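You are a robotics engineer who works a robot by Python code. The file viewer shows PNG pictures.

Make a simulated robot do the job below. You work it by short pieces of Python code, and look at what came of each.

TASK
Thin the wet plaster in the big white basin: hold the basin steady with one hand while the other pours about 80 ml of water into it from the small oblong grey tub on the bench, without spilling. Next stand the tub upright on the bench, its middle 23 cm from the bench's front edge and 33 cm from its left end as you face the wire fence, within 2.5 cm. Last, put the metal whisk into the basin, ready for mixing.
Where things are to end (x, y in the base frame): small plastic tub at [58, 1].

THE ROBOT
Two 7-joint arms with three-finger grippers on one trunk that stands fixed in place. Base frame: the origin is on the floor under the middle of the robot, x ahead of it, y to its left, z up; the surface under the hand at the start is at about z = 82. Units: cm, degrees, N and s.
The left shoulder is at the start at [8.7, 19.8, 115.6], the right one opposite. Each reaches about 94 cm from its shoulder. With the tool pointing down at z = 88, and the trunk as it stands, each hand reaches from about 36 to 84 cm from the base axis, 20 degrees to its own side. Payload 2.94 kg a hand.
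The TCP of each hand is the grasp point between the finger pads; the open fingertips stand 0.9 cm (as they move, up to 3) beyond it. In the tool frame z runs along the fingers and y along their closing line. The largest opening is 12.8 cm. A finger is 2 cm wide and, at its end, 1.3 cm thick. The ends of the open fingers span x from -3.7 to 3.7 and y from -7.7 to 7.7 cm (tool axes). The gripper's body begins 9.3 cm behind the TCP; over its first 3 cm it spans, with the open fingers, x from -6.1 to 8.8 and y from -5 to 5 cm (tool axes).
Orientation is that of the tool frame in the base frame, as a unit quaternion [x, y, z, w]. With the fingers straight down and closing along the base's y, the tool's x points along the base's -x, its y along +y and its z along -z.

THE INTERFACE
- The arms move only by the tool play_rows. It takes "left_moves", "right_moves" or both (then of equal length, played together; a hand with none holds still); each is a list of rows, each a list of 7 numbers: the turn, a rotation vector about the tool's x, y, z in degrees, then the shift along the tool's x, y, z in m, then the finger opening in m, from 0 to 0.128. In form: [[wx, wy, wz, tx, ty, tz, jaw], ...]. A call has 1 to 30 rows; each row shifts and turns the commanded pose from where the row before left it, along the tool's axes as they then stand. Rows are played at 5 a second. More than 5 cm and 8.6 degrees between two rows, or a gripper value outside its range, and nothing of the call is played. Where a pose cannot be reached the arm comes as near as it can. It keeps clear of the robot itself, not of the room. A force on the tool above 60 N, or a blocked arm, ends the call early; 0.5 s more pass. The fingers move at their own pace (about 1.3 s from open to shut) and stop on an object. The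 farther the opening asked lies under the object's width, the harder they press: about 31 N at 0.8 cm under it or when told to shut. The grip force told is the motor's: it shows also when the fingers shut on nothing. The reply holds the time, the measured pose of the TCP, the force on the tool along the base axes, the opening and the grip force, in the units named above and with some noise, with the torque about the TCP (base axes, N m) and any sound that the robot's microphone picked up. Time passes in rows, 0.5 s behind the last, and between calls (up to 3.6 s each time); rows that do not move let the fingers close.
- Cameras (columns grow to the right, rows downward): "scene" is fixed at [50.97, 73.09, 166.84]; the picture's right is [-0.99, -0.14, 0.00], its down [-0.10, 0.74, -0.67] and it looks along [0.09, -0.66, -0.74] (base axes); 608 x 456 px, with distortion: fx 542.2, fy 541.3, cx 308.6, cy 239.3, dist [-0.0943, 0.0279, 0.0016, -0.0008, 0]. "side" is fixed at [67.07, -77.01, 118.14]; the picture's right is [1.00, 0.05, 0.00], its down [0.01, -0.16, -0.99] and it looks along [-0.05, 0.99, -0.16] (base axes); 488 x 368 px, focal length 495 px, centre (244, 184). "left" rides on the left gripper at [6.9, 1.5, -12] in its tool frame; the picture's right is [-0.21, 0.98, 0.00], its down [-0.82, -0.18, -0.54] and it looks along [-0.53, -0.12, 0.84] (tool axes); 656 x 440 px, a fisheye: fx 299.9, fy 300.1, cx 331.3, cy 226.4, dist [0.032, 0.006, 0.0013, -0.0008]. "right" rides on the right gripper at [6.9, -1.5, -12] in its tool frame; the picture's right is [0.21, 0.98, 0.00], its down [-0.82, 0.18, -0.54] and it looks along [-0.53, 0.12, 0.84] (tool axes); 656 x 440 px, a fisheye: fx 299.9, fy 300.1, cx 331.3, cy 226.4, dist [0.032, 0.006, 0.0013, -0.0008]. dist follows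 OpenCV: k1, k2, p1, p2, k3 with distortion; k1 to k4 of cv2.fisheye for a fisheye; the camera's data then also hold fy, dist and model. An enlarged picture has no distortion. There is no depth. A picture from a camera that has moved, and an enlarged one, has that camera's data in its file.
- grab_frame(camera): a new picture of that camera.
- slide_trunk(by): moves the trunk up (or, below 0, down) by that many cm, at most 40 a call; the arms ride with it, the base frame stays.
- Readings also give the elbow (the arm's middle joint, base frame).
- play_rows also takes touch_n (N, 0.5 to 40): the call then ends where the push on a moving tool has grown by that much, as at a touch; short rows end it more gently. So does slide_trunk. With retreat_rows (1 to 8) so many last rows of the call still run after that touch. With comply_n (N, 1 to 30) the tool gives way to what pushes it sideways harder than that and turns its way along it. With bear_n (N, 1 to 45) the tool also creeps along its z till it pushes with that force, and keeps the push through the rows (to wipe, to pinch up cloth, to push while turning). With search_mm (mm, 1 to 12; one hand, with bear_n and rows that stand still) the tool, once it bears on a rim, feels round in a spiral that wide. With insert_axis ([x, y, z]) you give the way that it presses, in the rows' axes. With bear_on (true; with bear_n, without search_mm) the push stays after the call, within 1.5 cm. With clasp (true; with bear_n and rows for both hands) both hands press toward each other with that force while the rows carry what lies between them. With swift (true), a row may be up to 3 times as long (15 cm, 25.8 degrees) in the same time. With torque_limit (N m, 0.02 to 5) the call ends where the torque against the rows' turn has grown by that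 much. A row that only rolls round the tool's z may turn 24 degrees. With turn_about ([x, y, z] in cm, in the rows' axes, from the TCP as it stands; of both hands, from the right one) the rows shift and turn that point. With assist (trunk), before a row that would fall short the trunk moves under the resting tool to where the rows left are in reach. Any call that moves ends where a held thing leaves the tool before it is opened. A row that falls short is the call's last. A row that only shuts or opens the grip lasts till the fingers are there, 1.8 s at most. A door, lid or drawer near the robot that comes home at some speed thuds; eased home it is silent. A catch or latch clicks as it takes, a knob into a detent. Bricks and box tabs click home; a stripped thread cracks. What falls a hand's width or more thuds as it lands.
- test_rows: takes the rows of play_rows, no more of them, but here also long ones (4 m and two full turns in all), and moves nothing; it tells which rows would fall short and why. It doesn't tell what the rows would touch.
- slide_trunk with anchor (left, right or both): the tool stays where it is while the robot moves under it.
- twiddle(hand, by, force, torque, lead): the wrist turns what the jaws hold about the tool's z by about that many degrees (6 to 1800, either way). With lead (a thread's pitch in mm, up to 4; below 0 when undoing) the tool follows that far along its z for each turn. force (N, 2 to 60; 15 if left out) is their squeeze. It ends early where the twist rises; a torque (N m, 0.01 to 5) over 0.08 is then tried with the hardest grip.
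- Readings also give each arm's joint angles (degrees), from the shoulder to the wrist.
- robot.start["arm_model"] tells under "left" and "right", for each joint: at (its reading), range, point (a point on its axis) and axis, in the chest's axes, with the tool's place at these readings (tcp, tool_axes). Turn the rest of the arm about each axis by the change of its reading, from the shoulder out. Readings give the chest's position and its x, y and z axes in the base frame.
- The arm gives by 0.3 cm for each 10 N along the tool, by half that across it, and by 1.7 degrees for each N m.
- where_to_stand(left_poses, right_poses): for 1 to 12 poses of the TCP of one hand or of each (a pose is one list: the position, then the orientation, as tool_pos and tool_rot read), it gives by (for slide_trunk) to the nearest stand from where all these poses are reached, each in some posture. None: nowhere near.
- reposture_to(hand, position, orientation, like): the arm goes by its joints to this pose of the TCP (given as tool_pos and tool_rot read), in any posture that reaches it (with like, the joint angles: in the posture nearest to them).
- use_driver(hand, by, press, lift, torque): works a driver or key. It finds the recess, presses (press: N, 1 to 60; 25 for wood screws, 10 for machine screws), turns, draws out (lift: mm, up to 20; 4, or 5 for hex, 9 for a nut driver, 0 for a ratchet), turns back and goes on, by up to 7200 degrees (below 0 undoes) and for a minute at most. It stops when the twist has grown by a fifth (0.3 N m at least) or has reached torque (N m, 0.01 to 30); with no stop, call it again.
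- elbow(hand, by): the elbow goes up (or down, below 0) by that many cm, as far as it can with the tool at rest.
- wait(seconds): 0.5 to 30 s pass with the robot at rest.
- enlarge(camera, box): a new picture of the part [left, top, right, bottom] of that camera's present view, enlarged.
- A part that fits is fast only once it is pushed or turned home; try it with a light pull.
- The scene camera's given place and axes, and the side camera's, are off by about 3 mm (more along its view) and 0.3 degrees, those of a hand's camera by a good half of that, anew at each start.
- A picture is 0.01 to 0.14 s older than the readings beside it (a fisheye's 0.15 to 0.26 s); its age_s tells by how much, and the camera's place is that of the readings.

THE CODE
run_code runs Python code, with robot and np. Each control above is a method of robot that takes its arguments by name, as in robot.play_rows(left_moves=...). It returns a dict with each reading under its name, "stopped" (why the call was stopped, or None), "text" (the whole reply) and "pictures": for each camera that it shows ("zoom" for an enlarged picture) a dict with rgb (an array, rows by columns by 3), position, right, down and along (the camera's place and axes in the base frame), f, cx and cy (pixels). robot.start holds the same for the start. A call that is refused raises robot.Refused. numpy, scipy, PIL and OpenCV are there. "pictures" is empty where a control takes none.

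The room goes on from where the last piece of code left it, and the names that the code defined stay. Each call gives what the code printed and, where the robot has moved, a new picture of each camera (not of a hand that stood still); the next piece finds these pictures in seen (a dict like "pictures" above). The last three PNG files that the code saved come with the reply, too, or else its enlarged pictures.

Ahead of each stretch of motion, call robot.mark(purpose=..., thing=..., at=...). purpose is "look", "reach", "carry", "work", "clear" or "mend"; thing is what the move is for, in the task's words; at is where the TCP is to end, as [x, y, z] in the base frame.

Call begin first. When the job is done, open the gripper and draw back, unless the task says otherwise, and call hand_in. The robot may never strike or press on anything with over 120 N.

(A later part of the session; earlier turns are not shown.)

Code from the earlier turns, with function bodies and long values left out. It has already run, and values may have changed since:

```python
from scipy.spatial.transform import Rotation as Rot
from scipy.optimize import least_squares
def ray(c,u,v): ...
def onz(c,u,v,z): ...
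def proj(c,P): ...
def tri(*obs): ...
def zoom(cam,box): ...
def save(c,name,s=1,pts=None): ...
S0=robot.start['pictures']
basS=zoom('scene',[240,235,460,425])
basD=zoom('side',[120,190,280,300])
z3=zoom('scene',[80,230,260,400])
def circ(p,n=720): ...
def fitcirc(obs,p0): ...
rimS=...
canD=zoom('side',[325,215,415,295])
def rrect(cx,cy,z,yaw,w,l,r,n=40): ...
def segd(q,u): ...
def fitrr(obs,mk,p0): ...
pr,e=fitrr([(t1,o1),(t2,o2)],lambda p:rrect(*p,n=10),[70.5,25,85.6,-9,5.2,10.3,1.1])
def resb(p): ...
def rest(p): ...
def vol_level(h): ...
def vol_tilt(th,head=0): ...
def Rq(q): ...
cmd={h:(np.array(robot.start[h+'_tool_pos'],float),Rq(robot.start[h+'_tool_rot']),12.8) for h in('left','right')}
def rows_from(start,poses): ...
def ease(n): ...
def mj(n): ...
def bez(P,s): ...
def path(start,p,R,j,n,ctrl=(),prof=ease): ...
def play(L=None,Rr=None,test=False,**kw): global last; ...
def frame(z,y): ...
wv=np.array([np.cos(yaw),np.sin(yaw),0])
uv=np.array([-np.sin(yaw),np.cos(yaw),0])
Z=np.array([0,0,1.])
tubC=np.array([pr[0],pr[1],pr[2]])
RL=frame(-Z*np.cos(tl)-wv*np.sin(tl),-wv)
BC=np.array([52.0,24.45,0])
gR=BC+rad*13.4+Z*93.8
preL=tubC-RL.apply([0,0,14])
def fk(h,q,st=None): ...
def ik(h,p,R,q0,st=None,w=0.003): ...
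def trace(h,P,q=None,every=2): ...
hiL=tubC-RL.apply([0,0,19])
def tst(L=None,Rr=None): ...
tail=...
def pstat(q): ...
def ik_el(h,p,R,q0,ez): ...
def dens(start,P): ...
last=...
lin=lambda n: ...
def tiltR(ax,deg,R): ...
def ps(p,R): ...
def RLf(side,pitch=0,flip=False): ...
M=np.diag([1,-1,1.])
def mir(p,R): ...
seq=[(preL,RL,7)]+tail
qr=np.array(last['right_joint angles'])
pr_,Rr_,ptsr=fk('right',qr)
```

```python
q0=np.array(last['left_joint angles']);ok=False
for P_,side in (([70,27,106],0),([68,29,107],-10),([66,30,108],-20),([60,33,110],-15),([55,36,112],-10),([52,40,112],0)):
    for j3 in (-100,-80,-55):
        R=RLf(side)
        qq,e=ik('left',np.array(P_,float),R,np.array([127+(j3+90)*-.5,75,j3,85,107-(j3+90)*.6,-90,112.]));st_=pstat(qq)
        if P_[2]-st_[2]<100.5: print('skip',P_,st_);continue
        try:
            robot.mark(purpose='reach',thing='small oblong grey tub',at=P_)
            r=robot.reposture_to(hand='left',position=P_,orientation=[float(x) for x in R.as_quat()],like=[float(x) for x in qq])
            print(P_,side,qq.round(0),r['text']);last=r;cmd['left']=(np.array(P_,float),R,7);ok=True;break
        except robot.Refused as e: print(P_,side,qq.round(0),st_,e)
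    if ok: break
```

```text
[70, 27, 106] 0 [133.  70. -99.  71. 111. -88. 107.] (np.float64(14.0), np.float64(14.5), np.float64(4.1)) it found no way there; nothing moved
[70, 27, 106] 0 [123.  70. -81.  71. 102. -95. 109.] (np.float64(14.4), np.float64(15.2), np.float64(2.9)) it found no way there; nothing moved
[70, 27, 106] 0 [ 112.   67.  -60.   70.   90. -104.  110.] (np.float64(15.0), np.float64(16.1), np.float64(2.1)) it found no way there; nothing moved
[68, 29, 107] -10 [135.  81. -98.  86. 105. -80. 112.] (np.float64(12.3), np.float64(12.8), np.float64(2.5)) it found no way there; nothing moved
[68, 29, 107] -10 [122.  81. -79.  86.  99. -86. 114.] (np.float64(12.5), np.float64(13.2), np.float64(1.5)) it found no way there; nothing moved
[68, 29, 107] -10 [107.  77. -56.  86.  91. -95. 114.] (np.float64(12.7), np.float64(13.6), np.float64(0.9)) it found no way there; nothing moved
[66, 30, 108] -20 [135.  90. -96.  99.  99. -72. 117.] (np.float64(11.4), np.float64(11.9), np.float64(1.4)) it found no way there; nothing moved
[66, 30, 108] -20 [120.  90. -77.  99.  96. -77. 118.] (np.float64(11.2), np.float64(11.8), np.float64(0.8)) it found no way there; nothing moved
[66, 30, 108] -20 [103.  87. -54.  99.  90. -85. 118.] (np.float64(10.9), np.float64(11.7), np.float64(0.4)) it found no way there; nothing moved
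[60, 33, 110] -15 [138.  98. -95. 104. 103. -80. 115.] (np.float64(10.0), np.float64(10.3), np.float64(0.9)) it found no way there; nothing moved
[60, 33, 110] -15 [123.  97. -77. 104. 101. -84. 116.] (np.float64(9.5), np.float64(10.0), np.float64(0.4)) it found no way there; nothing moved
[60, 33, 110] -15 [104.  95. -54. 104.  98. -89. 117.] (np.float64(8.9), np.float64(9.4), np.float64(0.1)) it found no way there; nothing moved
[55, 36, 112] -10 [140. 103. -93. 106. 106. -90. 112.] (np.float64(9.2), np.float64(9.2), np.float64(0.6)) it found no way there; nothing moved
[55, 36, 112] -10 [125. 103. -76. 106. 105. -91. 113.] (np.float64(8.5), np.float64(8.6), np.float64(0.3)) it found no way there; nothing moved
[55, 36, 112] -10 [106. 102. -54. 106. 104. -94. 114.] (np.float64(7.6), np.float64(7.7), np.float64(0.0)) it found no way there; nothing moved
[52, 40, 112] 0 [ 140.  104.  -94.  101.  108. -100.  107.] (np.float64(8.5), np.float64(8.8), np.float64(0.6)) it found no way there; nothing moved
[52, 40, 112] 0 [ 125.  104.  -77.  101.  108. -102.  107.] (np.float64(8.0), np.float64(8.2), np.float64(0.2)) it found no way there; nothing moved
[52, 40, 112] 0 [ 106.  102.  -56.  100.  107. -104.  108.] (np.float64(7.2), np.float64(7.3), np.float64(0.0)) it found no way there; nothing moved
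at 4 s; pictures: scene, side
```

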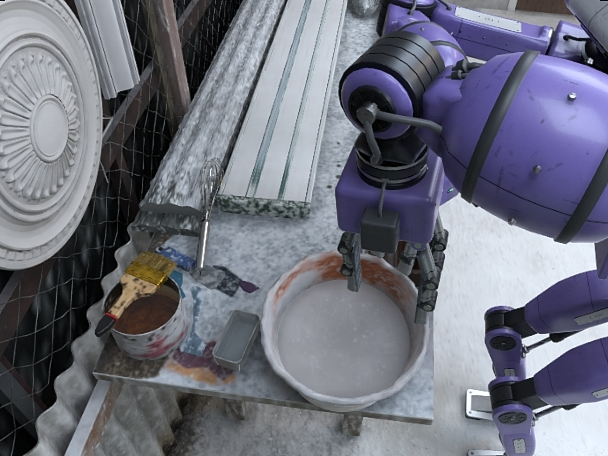

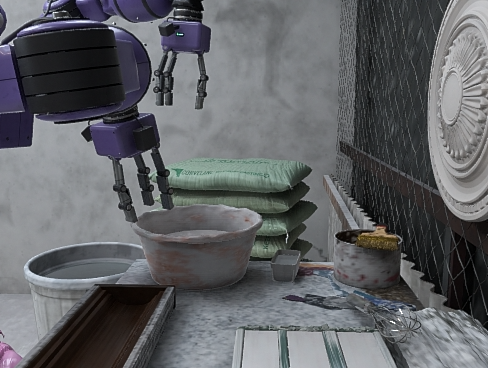

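```python
for yw in (-100,-50,0,40,80,130,180):
    R=Rot.from_rotvec(Z*np.radians(yw))*Rq([0,1,0,0])
    print(yw,[robot.where_to_stand(left_poses=[ps(p,R)])['text'] for p in (tubC,preL,[55,24,99],[58,1,86])])
for via,Rv in (([52,38,104],tiltR([-1,-1,0],35,RL)),([55,34,105],tiltR([0,-1,0],40,RL)),([53,36,108],tiltR([0,-1,0],25,RL)),([52,38,110],tiltR([0,-1,0],18,RL)),([53,36,114],tiltR([0,-1,0],25,RL)),([52,40,112],tiltR([0,-1,0],15,RL))):
    A=path(cmd['left'],via,Rv,7,8,prof=lin);B=path(A[-1],preL,RL,7,12,prof=lin)
    print(via,Rv.apply([0,0,1]),tst(A+B+tail)['text'])
```

```text
-100 ['by: -20.0', 'by: 10.0', 'by: 0.0', 'by: 10.0']
-50 ['by: -20.0', 'by: 10.0', 'by: 0.0', 'by: 10.0']
0 ['by: -20.0', 'by: 10.0', 'by: 0.0', 'by: 10.0']
40 ['by: -20.0', 'by: 10.0', 'by: 0.0', 'by: 10.0']
80 ['by: -20.0', 'by: 10.0', 'by: 0.0', 'by: 10.0']
130 ['by: -20.0', 'by: 10.0', 'by: 0.0', 'by: 10.0']
180 ['by: -20.0', 'by: 10.0', 'by: 0.0', 'by: 10.0']
[52, 38, 104] [ 0.31 -0.4  -0.86] left hand would fall short: row 18, 19, 20, 21, 22, 23, 26, 27 (row 18: the arm would meet the robot's body; short by 1.9 cm and 3.0 degrees; the last pose is in reach with the trunk moved by 10.0 cm; with assist the robot looks for a place from which the rows are in reach)
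[55, 34, 105] [ 0.56  0.02 -0.83] left hand would fall short: row 18, 19, 20, 21, 22, 23, 26, 27 (row 18: the arm would meet the robot's body; short by 1.3 cm and 3.0 degrees; the last pose is in reach with the trunk moved by 10.0 cm; with assist the robot looks for a place from which the rows are in reach)
[53, 36, 108] [ 0.33  0.02 -0.94] left hand would fall short: row 18, 19, 20, 21, 22, 23, 26, 27 (row 18: joint 2 at its end (1 is at the shoulder); short by 2.1 cm and 2.0 degrees; the last pose is in reach with the trunk moved by 10.0 cm; with assist the robot looks for a place from which the rows are in reach)
[52, 38, 110] [ 0.21  0.02 -0.98] left hand would fall short: row 17, 18, 19, 20, 21, 22, 23, 26, 27 (row 17: joint 2 at its end (1 is at the shoulder); short by 0.6 cm and 0.0 degrees; the last pose is in reach with the trunk moved by 10.0 cm; with assist the robot looks for a place from which the rows are in reach)
[53, 36, 114] [ 0.33  0.02 -0.94] left hand would fall short: row 17, 18, 19, 20, 21, 22, 23, 26, 27 (row 17: joint 2 at its end (1 is at the shoulder); short by 0.4 cm and 0.0 degrees; the last pose is in reach with the trunk moved by 10.0 cm; with assist the robot looks for a place from which the rows are in reach)
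[52, 40, 112] [ 0.16  0.02 -0.99] left hand would fall short: row 17, 18, 19, 20, 21, 22, 23, 26, 27 (row 17: joint 2 at its end (1 is at the shoulder); short by 0.6 cm and 0.0 degrees; the last pose is in reach with the trunk moved by 10.0 cm; with assist the robot looks for a place from which the rows are in reach)
at 4 s; pictures: scene, side
```

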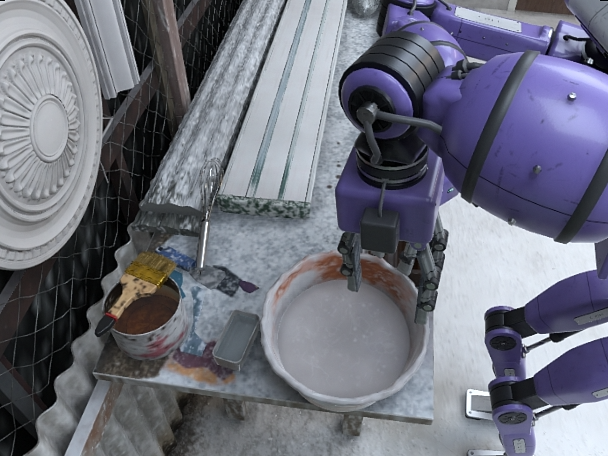

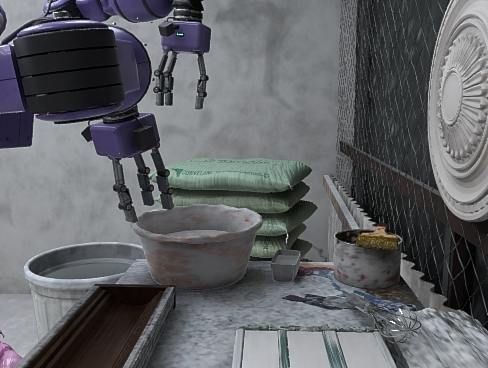

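```python
def short(t): return t.replace('left hand would fall short: ','').split('; with assist')[0]
for via,Rv in (([55,30,95],tiltR([0,-1,0],80,RL)),([60,30,104],tiltR([0,-1,0],60,RL)),([55,34,105],tiltR([0,-1,0],40,RL)),([40,35,100],RL),([35,45,100],RL),([40,55,105],RL),([30,55,105],RL)):
    A=path(cmd['left'],via,Rv,7,4,prof=lin);B=path(A[-1],preL,RL,7,12,prof=lin)
    q=np.array(last['left_joint angles'])
    for p,R,_ in path(cmd['left'],via,Rv,7,12,prof=lin): q,e=ik('left',p,R,q)
    qa=q.round(0);qs=[]
    for p,R,_ in B: q,e=ik('left',p,R,q);qs.append(q.round(0))
    print(via,Rv.apply([0,0,1]),qa,qs[8],qs[-1]);print('    ',short(tst(A+B+tail)['text']))
    print('    low:',short(tst(A+path(A[-1],tubC,RL,7,12,prof=lin))['text']))
```

```text
[55, 30, 95] [ 0.96  0.02 -0.27] [ 11.  73.  -4. 141. -11. -54. 160.] [  83.   65.  -30.   95.   69. -101.  119.] [ 101.   52.  -39.   59.   70. -114.  105.]
     row 15, 16, 17, 18, 19, 22, 23 (row 15: the arm would meet the robot's body; short by 0.8 cm and 3.0 degrees; the last pose is in reach with the trunk moved by 10.0 cm
    low: every row is in reach
[60, 30, 104] [ 0.81  0.02 -0.59] [ 37.  95.  -3. 134.  45. -63. 148.] [  90.   64.  -34.   86.   72. -105.  116.] [ 102.   52.  -41.   59.   72. -113.  105.]
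     row 14, 15, 16, 17, 18, 19, 22, 23 (row 14: the arm would meet the robot's body; short by 1.1 cm and 5.0 degrees; the last pose is in reach with the trunk moved by 10.0 cm
    low: every row is in reach
[55, 34, 105] [ 0.56  0.02 -0.83] [ 28.  94.  19. 127.  76. -78. 128.] [  90.   63.  -32.   84.   73. -111.  114.] [ 101.   52.  -39.   59.   70. -114.  105.]
     row 14, 15, 16, 17, 18, 19, 22, 23 (row 14: the arm would meet the robot's body; short by 1.3 cm and 3.0 degrees; the last pose is in reach with the trunk moved by 10.0 cm
    low: every row is in reach
[40, 35, 100] [-0.1   0.02 -0.99] [  25.   95.   19.  126.  103. -103.  125.] [  91.   64.  -37.   83.   81. -115.  116.] [ 102.   53.  -43.   59.   74. -112.  105.]
     row 14, 15, 16, 17, 18, 19, 22, 23 (row 14: the arm would meet the robot's body; short by 2.6 cm and 0.0 degrees; the last pose is in reach with the trunk moved by 10.0 cm
    low: every row is in reach
[35, 45, 100] [-0.1   0.02 -0.99] [ 64. 137. -53. 125. 120. -67.  92.] [  93.   71.  -43.   85.   88. -110.  115.] [ 105.   55.  -50.   59.   79. -109.  106.]
     row 14, 15, 16, 17, 18, 19, 22, 23 (row 14: joint 2 at its end (1 is at the shoulder); short by 1.2 cm and 0.0 degrees; the last pose is in reach with the trunk moved by 10.0 cm
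    low: every row is in reach
[40, 55, 105] [-0.1   0.02 -0.99] [  -2.   91.   51.   98.   94. -115.   89.] [-36. 147.  53.  69. 127. -81.  97.] [-57. 147.  90.  69. 105. -82. 108.]
     row 14, 15, 16, 17, 18, 19, 22, 23 (row 14: joint 2 at its end (1 is at the shoulder); short by 1.5 cm and 0.0 degrees; the last pose is in reach with the trunk moved by 10.0 cm
    low: every row is in reach
[30, 55, 105] [-0.1   0.02 -0.99] [ 75. 145. -67. 114. 123. -75.  71.] [  94.   76.  -46.   87.   91. -108.  113.] [ 106.   56.  -53.   59.   82. -108.  106.]
     row 15, 16, 17, 18, 19, 22, 23 (row 15: joint 2 at its end (1 is at the shoulder); short by 4.0 cm and 0.0 degrees; the last pose is in reach with the trunk moved by 10.0 cm
    low: every row is in reach
at 4 s; pictures: scene, side
```

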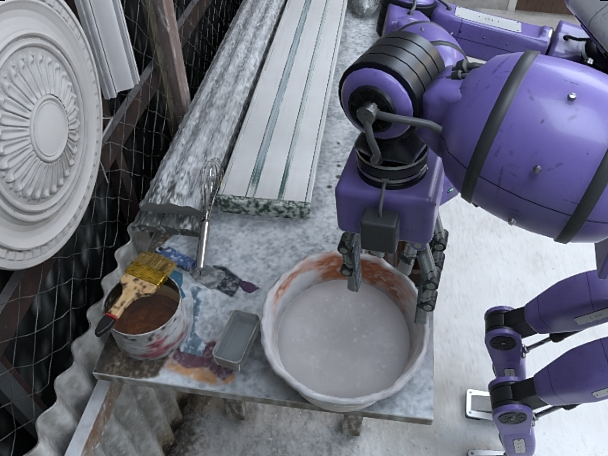

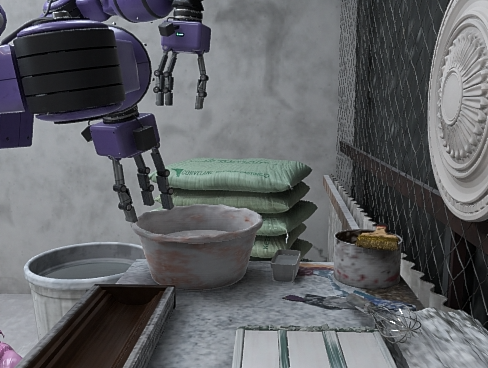

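```python
A=path(cmd['left'],[55,34,105],tiltR([0,-1,0],40,RL),7,4,prof=lin);A+=path(A[-1],tubC,RL,7,8,prof=lin)
for side in (6,0,-10,-30):
    R=RLf(side);wr=tubC-RL.apply([0,0,23.8])
    B=[(wr+R.apply([0,0,23.8])+Z*dz,R,7) for dz in range(0,32,2)]
    print(side,short(tst(A+B)['text']))
for yw in (-160,-80,-40,30):
    R=RL*Rot.from_rotvec([0,0,-np.radians(yw)])
    B=[(tubC+Z*dz,R,7) for dz in range(0,32,2)]
    print('yaw',yw,short(tst(A+B)['text']))
```

```text
6 row 17, 18, 19, 20, 21, 22, 23, 24, 25, 26, 27, 28 (row 17: the arm would meet the robot's body; short by 0.9 cm and 0.0 degrees; the last pose is in reach with the trunk moved by 15.0 cm
0 row 18, 19, 20, 21, 22, 23, 24, 25, 26, 27, 28 (row 18: the arm would meet the robot's body; short by 1.9 cm and 0.0 degrees; the last pose is in reach with the trunk moved by 15.0 cm
-10 row 17, 20, 21, 22, 23, 24, 25, 26, 27, 28 (row 17: the arm would meet the robot's body; short by 1.0 cm and 0.0 degrees; the last pose is in reach with the trunk moved by 15.0 cm
-30 row 17, 20, 21, 22, 23, 24, 25, 26, 27, 28 (row 17: the arm would meet the robot's body; short by 0.9 cm and 0.0 degrees; the last pose is in reach with the trunk moved by 15.0 cm
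yaw -160 row 18, 19, 20, 21, 22, 23, 24, 25, 26, 27, 28 (row 18: the arm would meet the robot's body; short by 1.9 cm and 0.0 degrees; the last pose is in reach with the trunk moved by 15.0 cm
yaw -80 row 17, 18, 19, 20, 21, 22, 23, 24, 25, 26, 27, 28 (row 17: the arm would meet the robot's body; short by 1.0 cm and 0.0 degrees; the last pose is in reach with the trunk moved by 15.0 cm
yaw -40 row 18, 19, 20, 21, 22, 23, 24, 25, 26, 27, 28 (row 18: the arm would meet the robot's body; short by 2.0 cm and 0.0 degrees; the last pose is in reach with the trunk moved by 15.0 cm
yaw 30 row 18, 19, 20, 21, 22, 23, 24, 25, 26, 27, 28 (row 18: the arm would meet the robot's body; short by 1.9 cm and 0.0 degrees; the last pose is in reach with the trunk moved by 15.0 cm
at 4 s; pictures: scene, side
```

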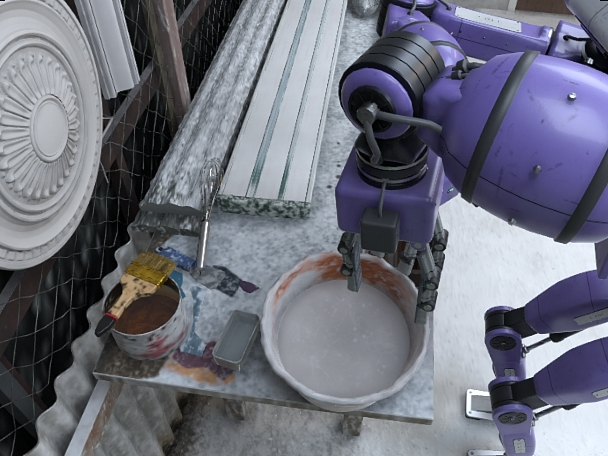

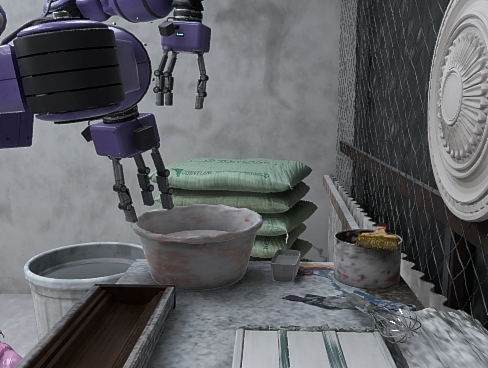

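```python
R0=RLf(0)
force10=ps(tubC+Z*14,R0)
print(robot.where_to_stand(left_poses=[force10])['text'])
for dx in (-8,-4,-2,0,2,4,6,8,10):
    p=tubC+[dx,0,0]
    print(dx,robot.where_to_stand(left_poses=[force10],right_poses=[ps(*mir(p,RL))])['text'],robot.where_to_stand(left_poses=[force10,ps(p,RL)])['text'],robot.where_to_stand(right_poses=[ps(*mir(p,RL))])['text'])
print('right to tub',robot.where_to_stand(right_poses=[ps(tubC,R0)])['text'],robot.where_to_stand(right_poses=[ps(tubC,RL),ps(preL,RL)])['text'])
for t in (0,15,25):
    R=tiltR([0,-1,0],t+1e-3,R0);print('whisk',t,robot.where_to_stand(right_poses=[ps([82.5,4,86],R),ps([82.5,4,98],R)])['text'])
```

```text
by: 10.0
-8 by: 10.0 by: 10.0 by: 0.0
-4 by: 10.0 by: 10.0 by: -10.0
-2 by: 10.0 by: None by: -20.0
0 by: None by: None by: -20.0
2 by: None by: None by: -20.0
4 by: None by: None by: -20.0
6 by: None by: None by: -20.0
8 by: None by: None by: None
10 by: None by: None by: None
right to tub by: None by: None
whisk 0 by: None
whisk 15 by: None
whisk 25 by: -10.0
at 4 s; pictures: scene, side
```

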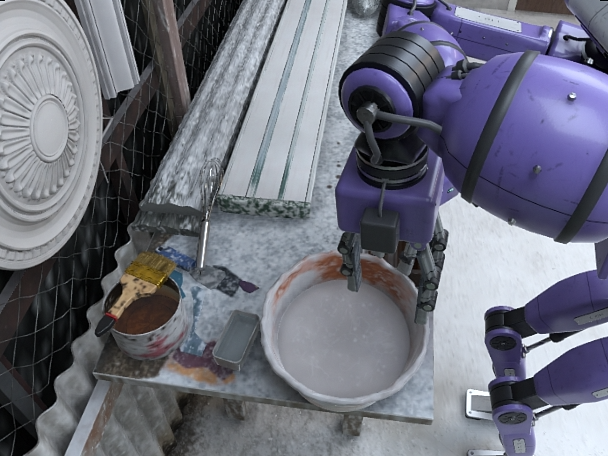

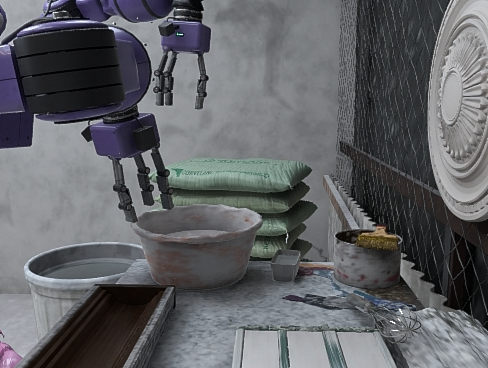

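```python
robot.mark(purpose='reach',thing='small oblong grey tub',at=[float(x) for x in preL])
r=robot.slide_trunk(by=7,anchor='both');last=r;print(r['text'])
for h in('left','right'): print(np.array(r[h+'_tool_pos'])-cmd[h][0],(Rq(r[h+'_tool_rot'])*cmd[h][1].inv()).as_rotvec(degrees=True))
A=path(cmd['left'],[55,34,105],tiltR([0,-1,0],40,RL),7,4,prof=lin);A+=path(A[-1],tubC,RL,7,8,prof=lin)
print(short(tst(A+[(tubC+Z*dz,RL,7) for dz in range(0,32,2)])['text']))
for via,t in (([52,34,106],0.1),([53,34,106],15),([55,34,105],30)):
    A=path(cmd['left'],via,tiltR([0,-1,0],t,RL),7,6,prof=lin);A+=path(A[-1],preL,RL,7,10,prof=lin)
    print(t,short(tst(A+tail)['text']))
```

```text
clock: 5.8
left_tool_pos: [46.95, 34.84, 119.97]
left_tool_rot: [-0.644, 0.764, 0.039, -0.033]
left_contact_force: [-0.2, -0.3, -0.9]
left_ft_torque: [-0.02, 0.0, -0.03]
left_finger_gap: 6.96
left_gripper_force: 0.0
left_joint angles: [9.5, 133.3, 18.5, 100.3, 131.1, -87.4, 103.3]
left_elbow: [17.48, 45.68, 146.58]
right_tool_pos: [43.28, 11.99, 100.47]
right_tool_rot: [0.298, 0.946, 0.124, 0.038]
right_contact_force: [0.4, -0.2, -0.6]
right_ft_torque: [0.0, 0.03, 0.05]
right_finger_gap: 5.51
right_gripper_force: 0.0
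right_joint angles: [110.9, 40.6, -77.3, 120.8, -101.6, 76.3, -38.9]
right_elbow: [45.07, -26.23, 125.79]
trunk travel left (down, up): [-44.7, 10.0]
chest position: [4.43, -0.08, 123.97]
chest axes: [[0.9087, 0.0, -0.4175], [0.0, 1.0, 0.0], [0.4175, 0.0, 0.9087]]
[-0.05 -0.16 -0.03] [-0.04 -0.14  0.09]
[ 0.01  0.   -0.09] [-0.02  0.15  0.05]
row 10, 11, 12, 13, 14, 15, 16, 17, 18, 19, 20, 21, 22, 23, 24, 25, 26, 27, 28 (row 10: joint 1, 2 at its end (1 is at the shoulder); short by 3.2 cm and 5.0 degrees; no clear posture reaches the last pose from here; it does with the tool turned by [-5.0, -30.0, 0.0] degrees about the base axes
0.1 row 12, 13, 14, 15, 16, 17, 18, 19, 22, 23 (row 12: joint 2 at its end (1 is at the shoulder); short by 2.2 cm and 0.0 degrees; the last pose is in reach with the trunk moved by -5.0 cm
15 row 13, 14, 15, 16, 17, 18, 19, 22, 23 (row 13: joint 1, 2 at its end (1 is at the shoulder); short by 2.3 cm and 2.0 degrees; the last pose is in reach with the trunk moved by -5.0 cm
30 row 13, 14, 15, 16, 17, 18, 19, 22, 23 (row 13: joint 2 at its end (1 is at the shoulder); short by 1.4 cm and 2.0 degrees; the last pose is in reach with the trunk moved by -5.0 cm
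at 6 s; pictures: scene, side
```

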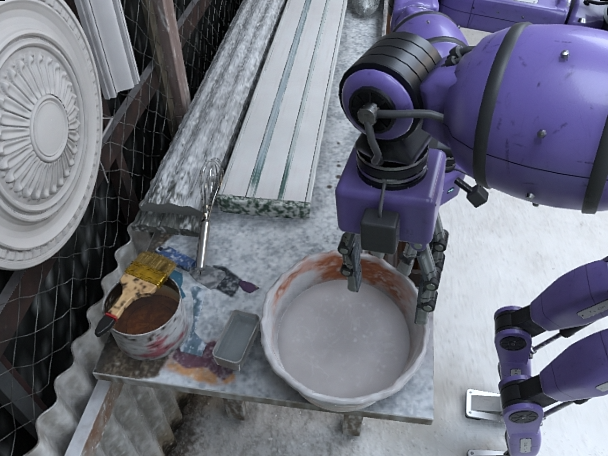

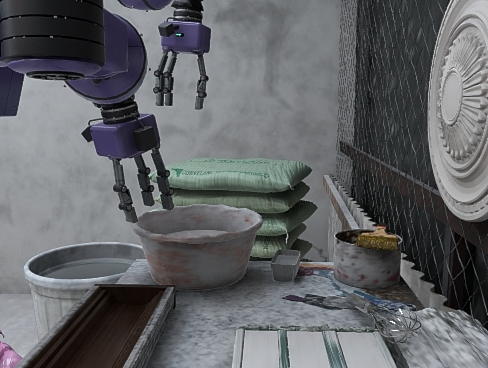

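```python
for via,t in (([55,30,95],80),([60,30,104],60),([56,32,104],50),([54,33,106],50)):
    A=path(cmd['left'],via,tiltR([0,-1,0],t,RL),7,4,prof=lin)
    print(via,t,short(tst(A+path(A[-1],tubC,RL,7,8,prof=lin)+[(tubC+Z*dz,RL,7) for dz in range(0,32,2)])['text']))
    print('     ',short(tst(A+path(A[-1],preL,RL,7,10,prof=lin)+tail)['text']))
q0=np.array(last['left_joint angles'])
for P_,side in (([70,26,103],4),([67,28,105],0),([64,30,106],-5),([60,32,108],-10)):
    for j3 in (-30,-45,-60):
        qq,e=ik('left',np.array(P_,float),RLf(side),np.array([95+(j3+45)*-.5,60,j3,70,80-(j3+45)*.6,-105,110.]));print(P_,qq.round(0),round(e,2),pstat(qq),fk('left',qq)[2][3])
```

```text
[55, 30, 95] 80 row 23, 24, 25, 26, 27, 28 (row 23: the arm would meet the robot's body; short by 1.0 cm and 0.0 degrees; no clear posture reaches the last pose from here; it does with the tool turned by [-5.0, -30.0, 0.0] degrees about the base axes
      every row is in reach
[60, 30, 104] 60 row 10, 11, 12, 13, 14, 15, 16, 17, 18, 19, 20, 21, 22, 23, 24, 25, 26, 27, 28 (row 10: joint 1, 2 at its end (1 is at the shoulder); short by 2.8 cm and 8.0 degrees; no clear posture reaches the last pose from here; it does with the tool turned by [-5.0, -30.0, 0.0] degrees about the base axes
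      row 12, 13, 14, 15, 16, 17, 20, 21 (row 12: joint 2 at its end (1 is at the shoulder); short by 1.7 cm and 7.0 degrees; the last pose is in reach with the trunk moved by -5.0 cm
[56, 32, 104] 50 row 10, 11, 12, 13, 14, 15, 16, 17, 18, 19, 20, 21, 22, 23, 24, 25, 26, 27, 28 (row 10: joint 1, 2 at its end (1 is at the shoulder); short by 2.8 cm and 6.0 degrees; no clear posture reaches the last pose from here; it does with the tool turned by [-5.0, -30.0, 0.0] degrees about the base axes
      row 11, 12, 13, 14, 15, 16, 17, 20, 21 (row 11: joint 2 at its end (1 is at the shoulder); short by 0.4 cm and 1.0 degrees; the last pose is in reach with the trunk moved by -5.0 cm
[54, 33, 106] 50 row 23, 24, 25, 26, 27, 28 (row 23: the arm would meet the robot's body; short by 1.9 cm and 0.0 degrees; no clear posture reaches the last pose from here; it does with the tool turned by [-5.0, -30.0, 0.0] degrees about the base axes
      row 14 (row 14: the arm would meet the robot's body; short by 0.5 cm and 1.0 degrees; the last pose is in reach with the trunk moved by -5.0 cm
[70, 26, 103] [  90.   51.  -38.   63.   69. -110.  105.] 0.0 (np.float64(18.3), np.float64(20.2), np.float64(1.3)) [ 40.74  36.46 118.44]
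[70, 26, 103] [  94.   55.  -49.   63.   78. -105.  106.] 0.0 (np.float64(17.6), np.float64(19.4), np.float64(1.5)) [ 40.53  37.49 121.01]
[70, 26, 103] [ 99.  58. -61.  63.  87. -99. 107.] 0.0 (np.float64(17.0), np.float64(18.6), np.float64(1.8)) [ 40.36  38.07 123.82]
[67, 28, 105] [  85.   59.  -33.   76.   73. -110.  109.] 0.0 (np.float64(15.6), np.float64(17.4), np.float64(0.7)) [ 37.73  40.99 118.15]
[67, 28, 105] [  90.   63.  -45.   77.   81. -104.  111.] 0.0 (np.float64(15.0), np.float64(16.7), np.float64(0.8)) [ 37.29  42.17 121.34]
[67, 28, 105] [ 96.  67. -58.  77.  88. -97. 112.] 0.0 (np.float64(14.6), np.float64(16.1), np.float64(1.0)) [ 36.94  42.79 124.74]
[64, 30, 106] [  78.   66.  -28.   88.   75. -107.  113.] 0.0 (np.float64(13.3), np.float64(14.7), np.float64(0.2)) [ 34.    45.13 117.93]
[64, 30, 106] [ 84.  72. -41.  89.  83. -99. 114.] 0.0 (np.float64(12.8), np.float64(14.2), np.float64(0.2)) [ 33.31  46.37 121.84]
[64, 30, 106] [ 92.  76. -56.  89.  90. -92. 115.] 0.0 (np.float64(12.6), np.float64(13.8), np.float64(0.3)) [ 32.8   46.88 125.76]
[60, 32, 108] [  69.   74.  -21.  100.   79. -104.  116.] 0.0 (np.float64(10.6), np.float64(11.6), np.float64(0.0)) [ 29.31  49.11 118.74]
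[60, 32, 108] [ 78.  82. -37. 101.  87. -94. 117.] 0.0 (np.float64(10.3), np.float64(11.3), np.float64(0.0)) [ 28.1   50.32 124.09]
[60, 32, 108] [ 90.  87. -55. 101.  93. -86. 117.] 0.0 (np.float64(10.3), np.float64(11.2), np.float64(0.0)) [ 27.4   50.46 128.35]
at 6 s; pictures: scene, side
```

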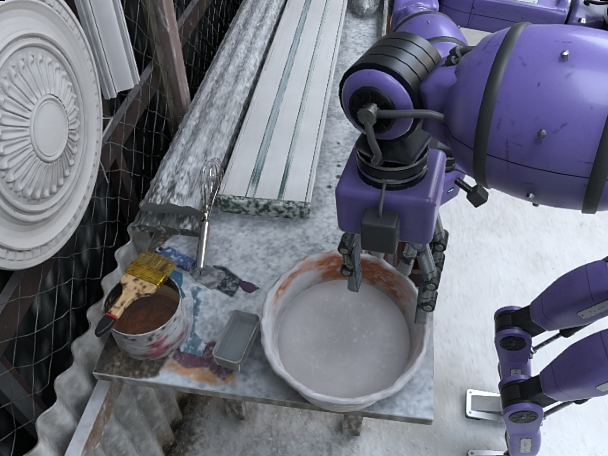

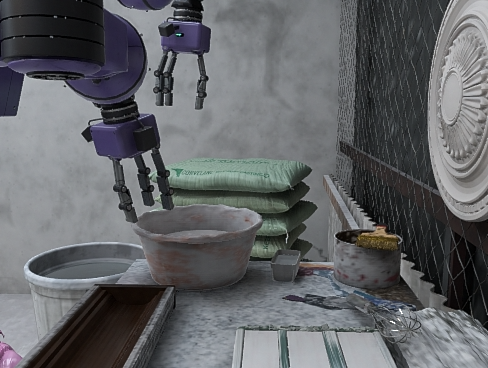

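```python
ok=False
for P_,side,lk in (([70,26,102],4,[89,52,-40,63,71,-108,105]),([67,28,104],0,[86,61,-38,77,76,-106,110]),([64,30,106],-5,[82,70,-38,89,81,-101,114]),([60,32,108],-10,[75,80,-32,101,85,-96,117])):
    R=RLf(side);qq,e=ik('left',np.array(P_,float),R,np.array(lk,float))
    try:
        robot.mark(purpose='reach',thing='small oblong grey tub',at=P_)
        r=robot.reposture_to(hand='left',position=P_,orientation=[float(x) for x in R.as_quat()],like=[float(x) for x in qq])
        print(P_,side,qq.round(0),r['text']);last=r;cmd['left']=(np.array(P_,float),R,7);ok=True;break
    except robot.Refused as e: print(P_,side,qq.round(0),e)
```

```text
[70, 26, 102] 4 [  90.   52.  -40.   63.   71. -108.  105.] clock: 9.3
left_tool_pos: [69.97, 25.97, 102.03]
left_tool_rot: [-0.645, 0.763, 0.026, -0.023]
left_contact_force: [0.6, 0.3, -0.6]
left_ft_torque: [-0.01, 0.04, -0.06]
left_finger_gap: 6.96
left_gripper_force: 0.0
left_joint angles: [89.9, 51.9, -39.7, 63.0, 70.6, -108.2, 105.1]
left_elbow: [40.5, 36.47, 118.41]
right_tool_pos: [43.24, 12.03, 100.62]
right_tool_rot: [0.298, 0.946, 0.125, 0.038]
right_contact_force: [0.1, -0.5, -1.3]
right_ft_torque: [-0.02, 0.0, 0.01]
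right_finger_gap: 5.51
right_gripper_force: 0.2
right_joint angles: [110.8, 40.6, -77.4, 120.8, -101.7, 76.2, -38.9]
right_elbow: [45.1, -26.2, 126.08]
trunk travel left (down, up): [-44.7, 10.0]
chest position: [4.5, 0.04, 124.08]
chest axes: [[0.9096, -0.0002, -0.4156], [0.0001, 1.0, -0.0002], [0.4156, 0.0001, 0.9096]]
at 9 s; pictures: scene, left, side
```

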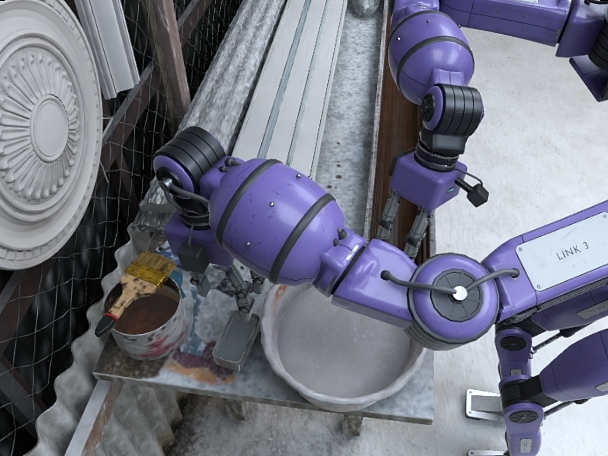

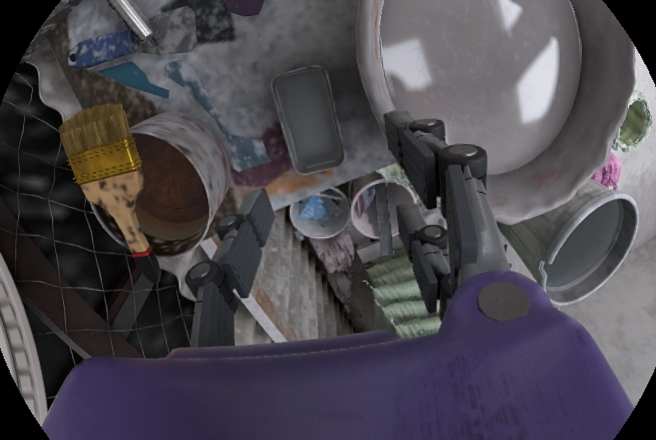

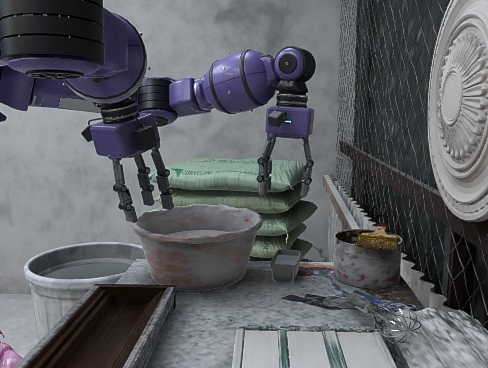

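```python
def pose(h,r=None):
    r=r or last;return np.array(r[h+'_tool_pos'],float),Rq(r[h+'_tool_rot'])
def onplane(c,u,v,p0,n):
    o,d=ray(c,u,v);return o+d*((np.array(p0)-o)@n)/(d@n)
pL,RLm=pose('left')
sd=zoom('side',[235,125,335,225]);save(sd,'a.png',2,[pL]+[pL+RLm.apply([0,y,z]) for y in(-5,-3.5,3.5,5) for z in(-9.3,-6,-3,0,2.7)])
lz=zoom('left',[250,0,450,200]);save(lz,'b.png',1.5,np.vstack([rrect(*pr,n=4),circ([52,24.45,93.2,14.1],120)]))
rz=zoom('right',[240,90,480,320]);save(rz,'c.png',1.5,np.vstack([circ([52,24.45,93.2,14.1],120),gR]))
```

```text
at 9 s; pictures: a.png, b.png, c.png
```

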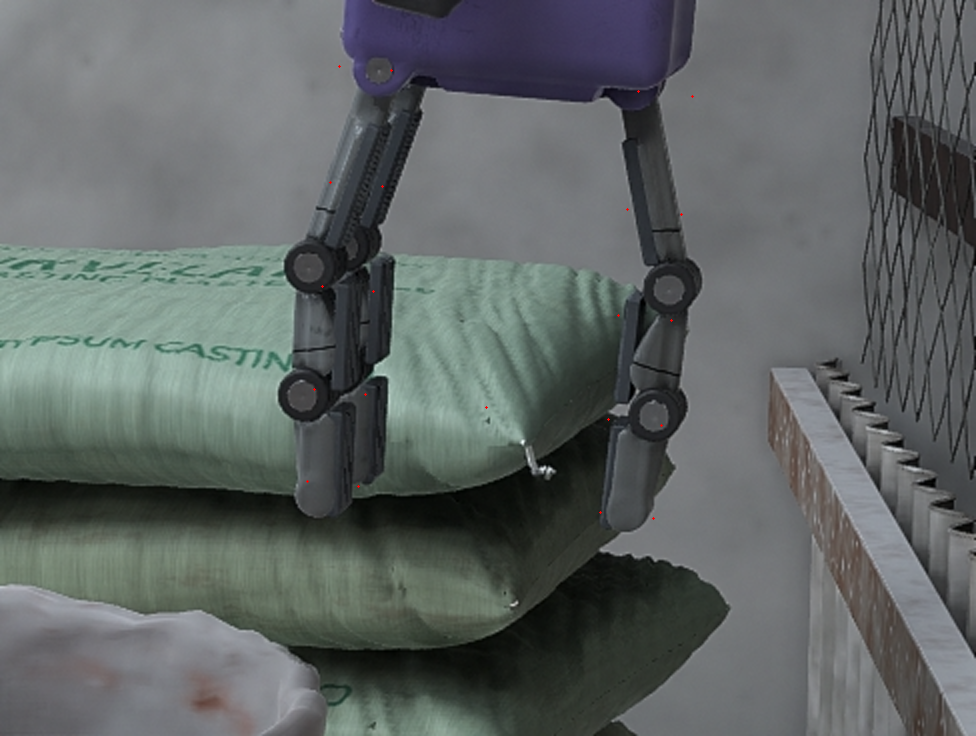

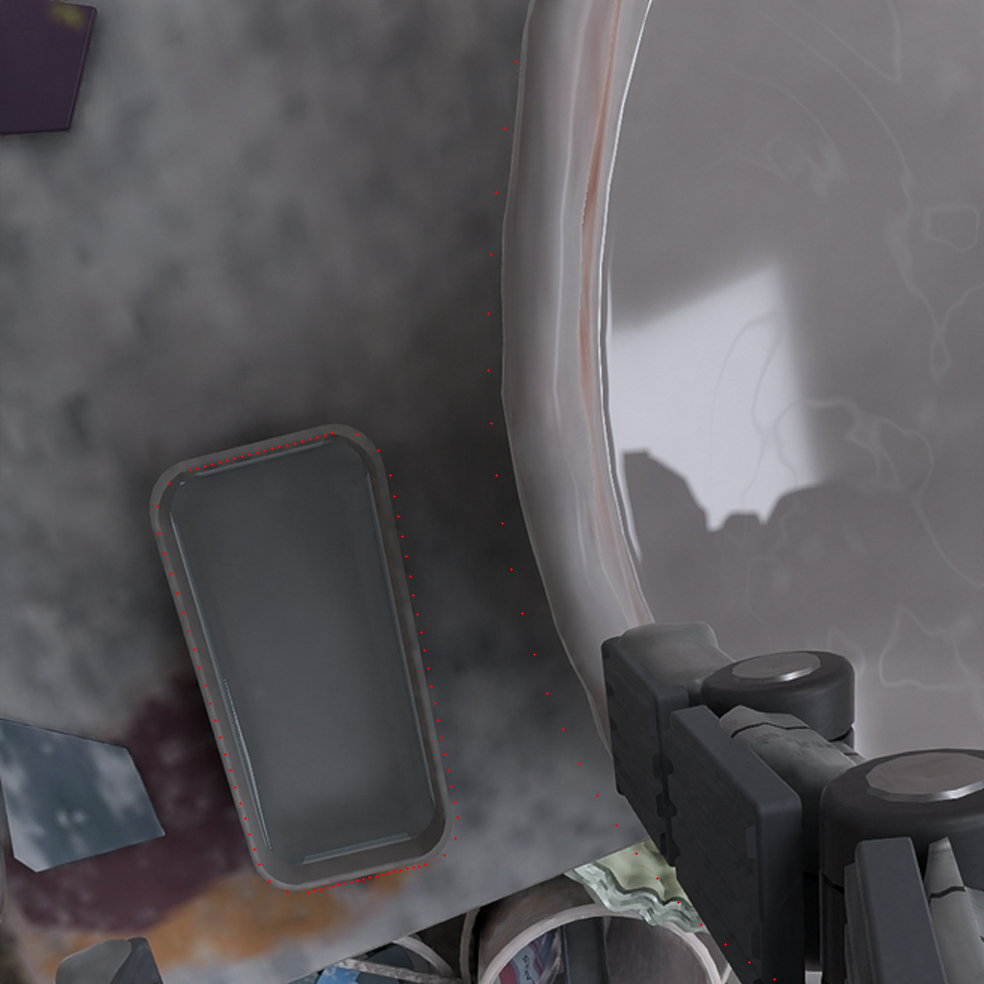

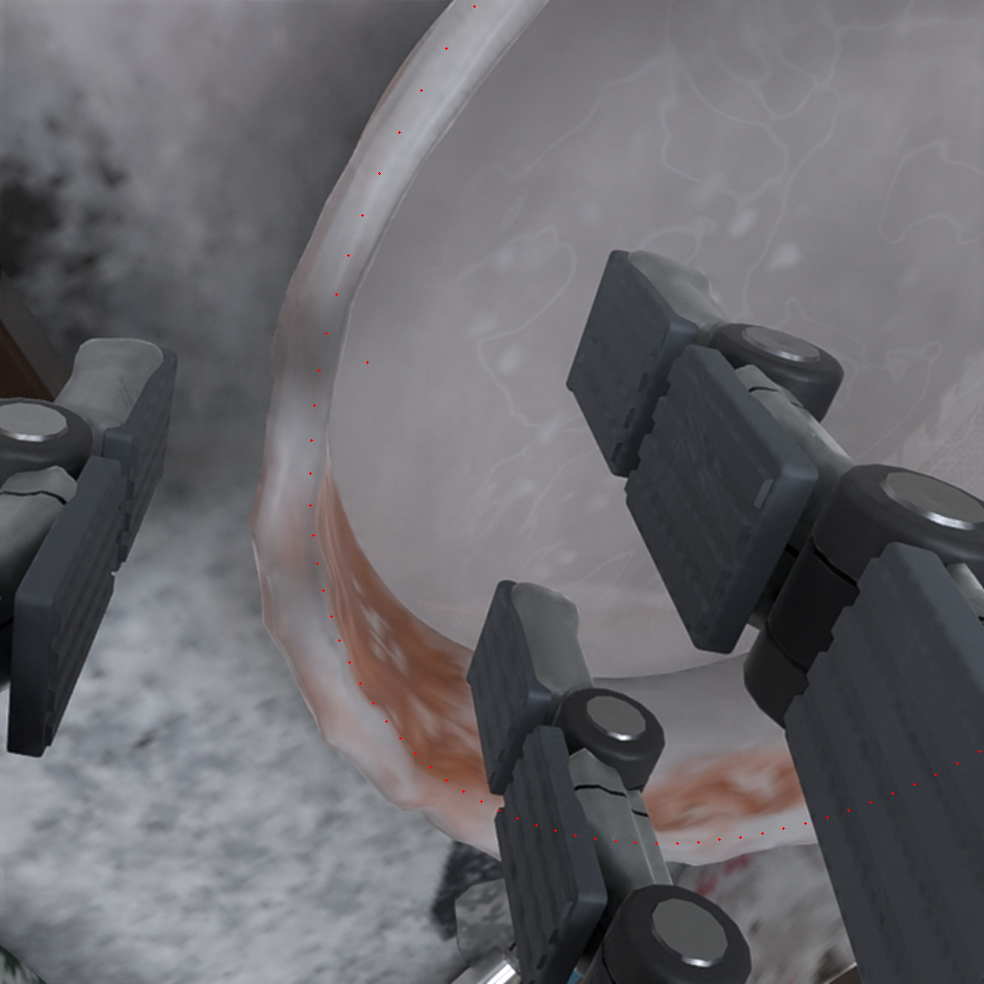

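```python
def un(pts,s): return [((u+.5)/s-.5,(v+.5)/s-.5) for u,v in pts]
o3=un([(200,458),(265,441),(335,425),(375,445),(395,520),(420,640),(452,800),(440,858),(370,876),(295,890),(255,862),(215,730),(180,610),(150,505),(163,472)],1.5)
pr2,e=fitrr([(lz,o3)],lambda p:rrect(p[0],p[1],p[2],p[3],*pr[4:],n=10),pr[:4]);print('tub from hand cam',pr2,e)
for u in un([(530,5),(513,150),(502,260),(502,390),(520,500),(553,620),(600,735)],1.5):
    p=onz(lz,*u,93.1);d=p-BC;print(p,round(np.hypot(*d[:2]),2),round(np.degrees(np.arctan2(d[1],d[0]))))
print('side tangent',onplane(sd,162.7,357,[0,24.5,0],np.array([0,1.,0])),onplane(sd,152,332,[0,26,0],np.array([0,1.,0])),onplane(basD,420,140,[0,23,0],np.array([0,1.,0])))
for nm,L_ in (('outer',[(400,65),(335,195),(277,325),(266,460),(252,535),(266,625),(325,745)]),('inner',[(470,100),(385,215),(345,325),(328,440),(322,540),(350,660)])):
  for u in un(L_,1.5):
    p=onz(rz,*u,93.1);d=p-BC;print(nm,p,round(np.hypot(*d[:2]),2),round(np.degrees(np.arctan2(d[1],d[0]))%360))
L0=S0['left'];save(L0,'a.png',2,circ([52,24.45,93.2,14.1],120))
cc,e=fitcirc([(z3,[(127,200),(160,270),(230,281),(300,254),(339,180),(150,152)]),(canD,[(79,97),(391,113),(150,137),(200,65)])],[87,24,91,7]);print('can',cc,e)
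```

```text
tub from hand cam [70.5  24.78 85.92 -9.59] 0.09616402447742918
[63.41 16.28 93.1 ] 14.03 -36
[64.14 17.68 93.1 ] 13.91 -29
[64.73 18.85 93.1 ] 13.91 -24
[65.29 20.44 93.1 ] 13.88 -17
[65.52 22.04 93.1 ] 13.74 -10
[65.59 24.07 93.1 ] 13.6 -2
[65.39 26.34 93.1 ] 13.53 8
side tangent [65.48 24.5  93.3 ] [64.83 26.   94.42] [64.43 23.   91.83]
outer [40.11 15.98 93.1 ] 14.6 215
outer [41.54 14.18 93.1 ] 14.66 224
outer [43.19 12.29 93.1 ] 15.02 234
outer [45.61 10.92 93.1 ] 14.96 245
outer [47.04  9.93 93.1 ] 15.35 251
outer [49.3   9.18 93.1 ] 15.51 260
outer [53.4   8.84 93.1 ] 15.67 275
inner [41.14 16.91 93.1 ] 13.22 215
inner [42.26 14.86 93.1 ] 13.67 225
inner [43.8  13.43 93.1 ] 13.74 233
inner [45.83 12.19 93.1 ] 13.72 243
inner [47.93 11.15 93.1 ] 13.91 253
inner [51.3 10.4 93.1] 14.07 267
can [87.1  23.77 90.37  6.9 ] 0.08888429961192272
at 9 s; pictures: a.png
```

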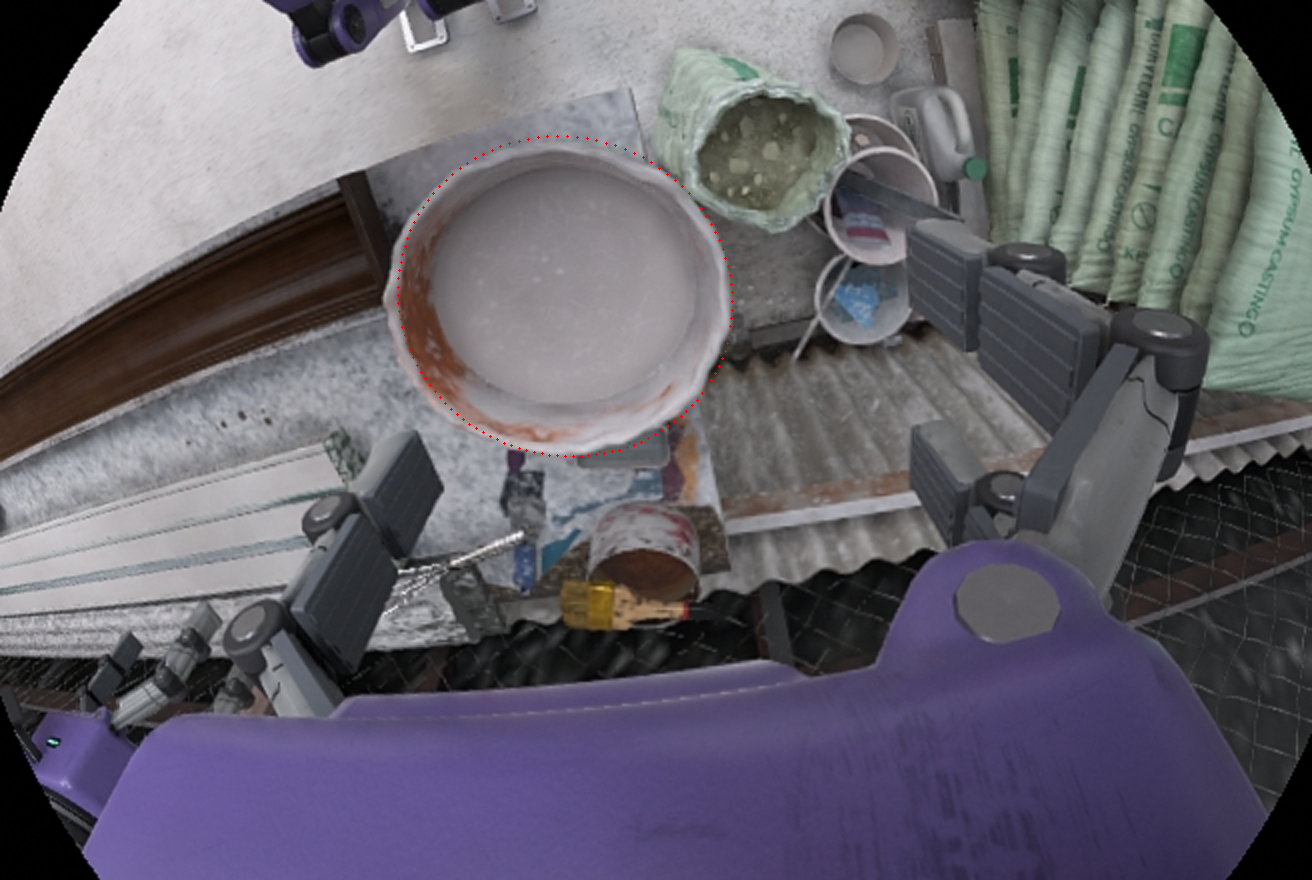

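```python
def ell(p,n=360,dr=0):
    t=np.linspace(0,2*np.pi,n,endpoint=False);c_,s_=np.cos(np.radians(p[5])),np.sin(np.radians(p[5]))
    x,y=(p[3]+dr)*np.cos(t),(p[4]+dr)*np.sin(t)
    return np.stack([p[0]+c_*x-s_*y,p[1]+s_*x+c_*y,np.full(n,p[2])],1)
sil=[(basS,rimS),(basD,[(32,118),(437,108),(250,61),(150,66),(350,68),(80,86)]),(lz,un([(530,5),(513,150),(502,260),(502,390),(520,500),(553,620),(600,735)],1.5)),
 (rz,un([(400,65),(335,195),(277,325),(266,460),(252,535),(266,625),(325,745),(470,100),(385,215),(345,325),(328,440)],1.5)),(L0,un([(385,297),(420,200),(550,141),(690,195),(731,290),(700,385),(580,454),(430,400)],2))]
rays=[ray(c,*u) for c,pp in sil for u in pp]
def rs(p):
    E=ell(p,1500);return [np.linalg.norm(np.cross(E-o,d),axis=1).min()-p[6] for o,d in rays]
s=least_squares(rs,[52,23.9,93.4,12.85,14.0,0,.65]);pe=s.x;print(pe,np.abs(s.fun).mean(),s.fun)
E=ell(pe,720)
i=np.argmin(np.linalg.norm(E-[43.7,13,93.4],axis=1));tg=E[i+1]-E[i-1];print('rim pt',E[i],'normal',np.degrees(np.arctan2(-tg[0],tg[1]))%360)
def fingers(p,R,j):
    h=j/2;S=[]
    for sg,xs in((1,[-3.6,-2.7,-1.8,1.8,2.7,3.6]),(-1,[-.9,0,.9])):
        for x in xs:
            S+=[(x,sg*(h+1.6),-3.7,.78),(x,sg*(h+1.4),-.2,.75),(x,sg*(h+1.1),-2,.85)]
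            S+=[(x,sg*(h+.7),z,.7) for z in(.6,1.4,2.2)]
            S+=[(x,sg*((h+1.4)*(1-t)+3.3*t),-3.7-5.9*t,.65) for t in np.linspace(.1,.9,6)]
    S+=[(x,y,-10,.8) for x in np.linspace(-4,4,5) for y in(-4.1,4.1)]+[(x,3.4,-9.6,.8) for x in(-3.4,3.4)]
    S=np.array(S);return p+R.apply(S[:,:3]),S[:,3]
def clr(p,R,j):
    C,r=fingers(np.array(p),R,j)
    a_=(np.linalg.norm(C[:,None]-E[None],axis=2).min(1)-r-pe[6]).min()
    b_=(np.hypot(np.clip(np.hypot(*(C[:,:2]-cc[:2]).T)-cc[3],0,None),np.clip(C[:,2]-cc[2],0,None))-r).min()
    T=rrect(*pr,n=8);d=np.linalg.norm(C[:,None]-T[None],axis=2).min(1)-r;sgn=(C-p)@R.apply([0,1,0])>0
    return np.array([a_,b_,d[sgn].min(),d[~sgn].min()])
from scipy.interpolate import PchipInterpolator as PC
G=np.array([70.5,24.9,85.6])
d0=cmd['left'][0]-G
kz=[0,2.9,6,10,d0[2]];kw=[0.05,0.7,1.4,1.8,d0@wv];ku=[0,0,.1,.3,d0@uv];ks=[7,11,9,6,4]
def desc(z): return (G+Z*z+wv*PC(kz,kw)(z)+uv*PC(kz,ku)(z),RLf(float(PC(kz,ks)(z))),6.4)
for z in np.linspace(d0[2],0,23): print(round(z,1),desc(z)[0],clr(*desc(z)))
```

```text
[51.87 23.92 93.23 13.13 14.27  0.93  0.58] 0.14952273572240182 [-0.06  0.14 -0.08 -0.17 -0.43 -0.51 -0.13 -0.23 -0.08 -0.08  0.12  0.04  0.15  0.03  0.24  0.12  0.26  0.1   0.21  0.4   0.17  0.12 -0.19 -0.15
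 -0.02  0.09  0.07  0.03  0.01  0.17  0.02  0.13 -0.15  0.12  0.16  0.25 -0.07 -0.25 -0.11  0.14  0.05  0.19 -0.05 -0.1  -0.25 -0.33  0.09 -0.15]
rim pt [43.61 12.85 93.23] normal 228.56139693043883
16.4 [ 70.  26. 102.] [ 5.59 10.59 13.9  13.22]
15.7 [ 70.47  25.81 101.25] [ 4.9   9.69 13.1  12.5 ]
14.9 [ 70.9   25.64 100.51] [ 4.26  8.82 12.33 11.79]
14.2 [71.28 25.47 99.76] [ 3.67  7.98 11.57 11.08]
13.4 [71.61 25.33 99.02] [ 3.14  7.17 10.83 10.39]
12.7 [71.88 25.2  98.27] [ 2.66  6.41 10.09  9.7 ]
11.9 [72.09 25.09 97.53] [2.26 5.7  9.37 9.02]
11.2 [72.24 24.99 96.78] [1.92 5.06 8.65 8.32]
10.4 [72.32 24.92 96.04] [1.66 4.52 7.94 7.62]
9.7 [72.32 24.87 95.29] [1.49 4.11 7.22 6.9 ]
8.9 [72.27 24.83 94.55] [1.45 3.85 6.5  6.16]
8.2 [72.2 24.8 93.8] [1.27 3.74 5.8  5.41]
7.5 [72.11 24.78 93.05] [0.9  3.4  5.09 4.65]
6.7 [72.   24.77 92.31] [0.71 3.12 4.39 3.9 ]
6.0 [71.89 24.76 91.56] [0.75 3.01 3.69 3.18]
5.2 [71.75 24.75 90.82] [0.99 3.09 2.99 2.46]
4.5 [71.58 24.75 90.07] [0.87 3.25 2.31 1.77]
3.7 [71.39 24.76 89.33] [0.67 2.99 1.66 1.16]
3.0 [71.21 24.78 88.58] [0.41 2.88 1.05 0.77]
2.2 [71.04 24.81 87.84] [0.44 2.94 0.54 0.77]
1.5 [70.88 24.83 87.09] [0.78 3.15 0.41 0.75]
0.7 [70.71 24.86 86.35] [0.9  3.38 0.43 0.7 ]
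0.0 [70.55 24.89 85.6 ] [0.86 3.63 0.48 0.91]
at 9 s; pictures: none, as the robot has not moved
```

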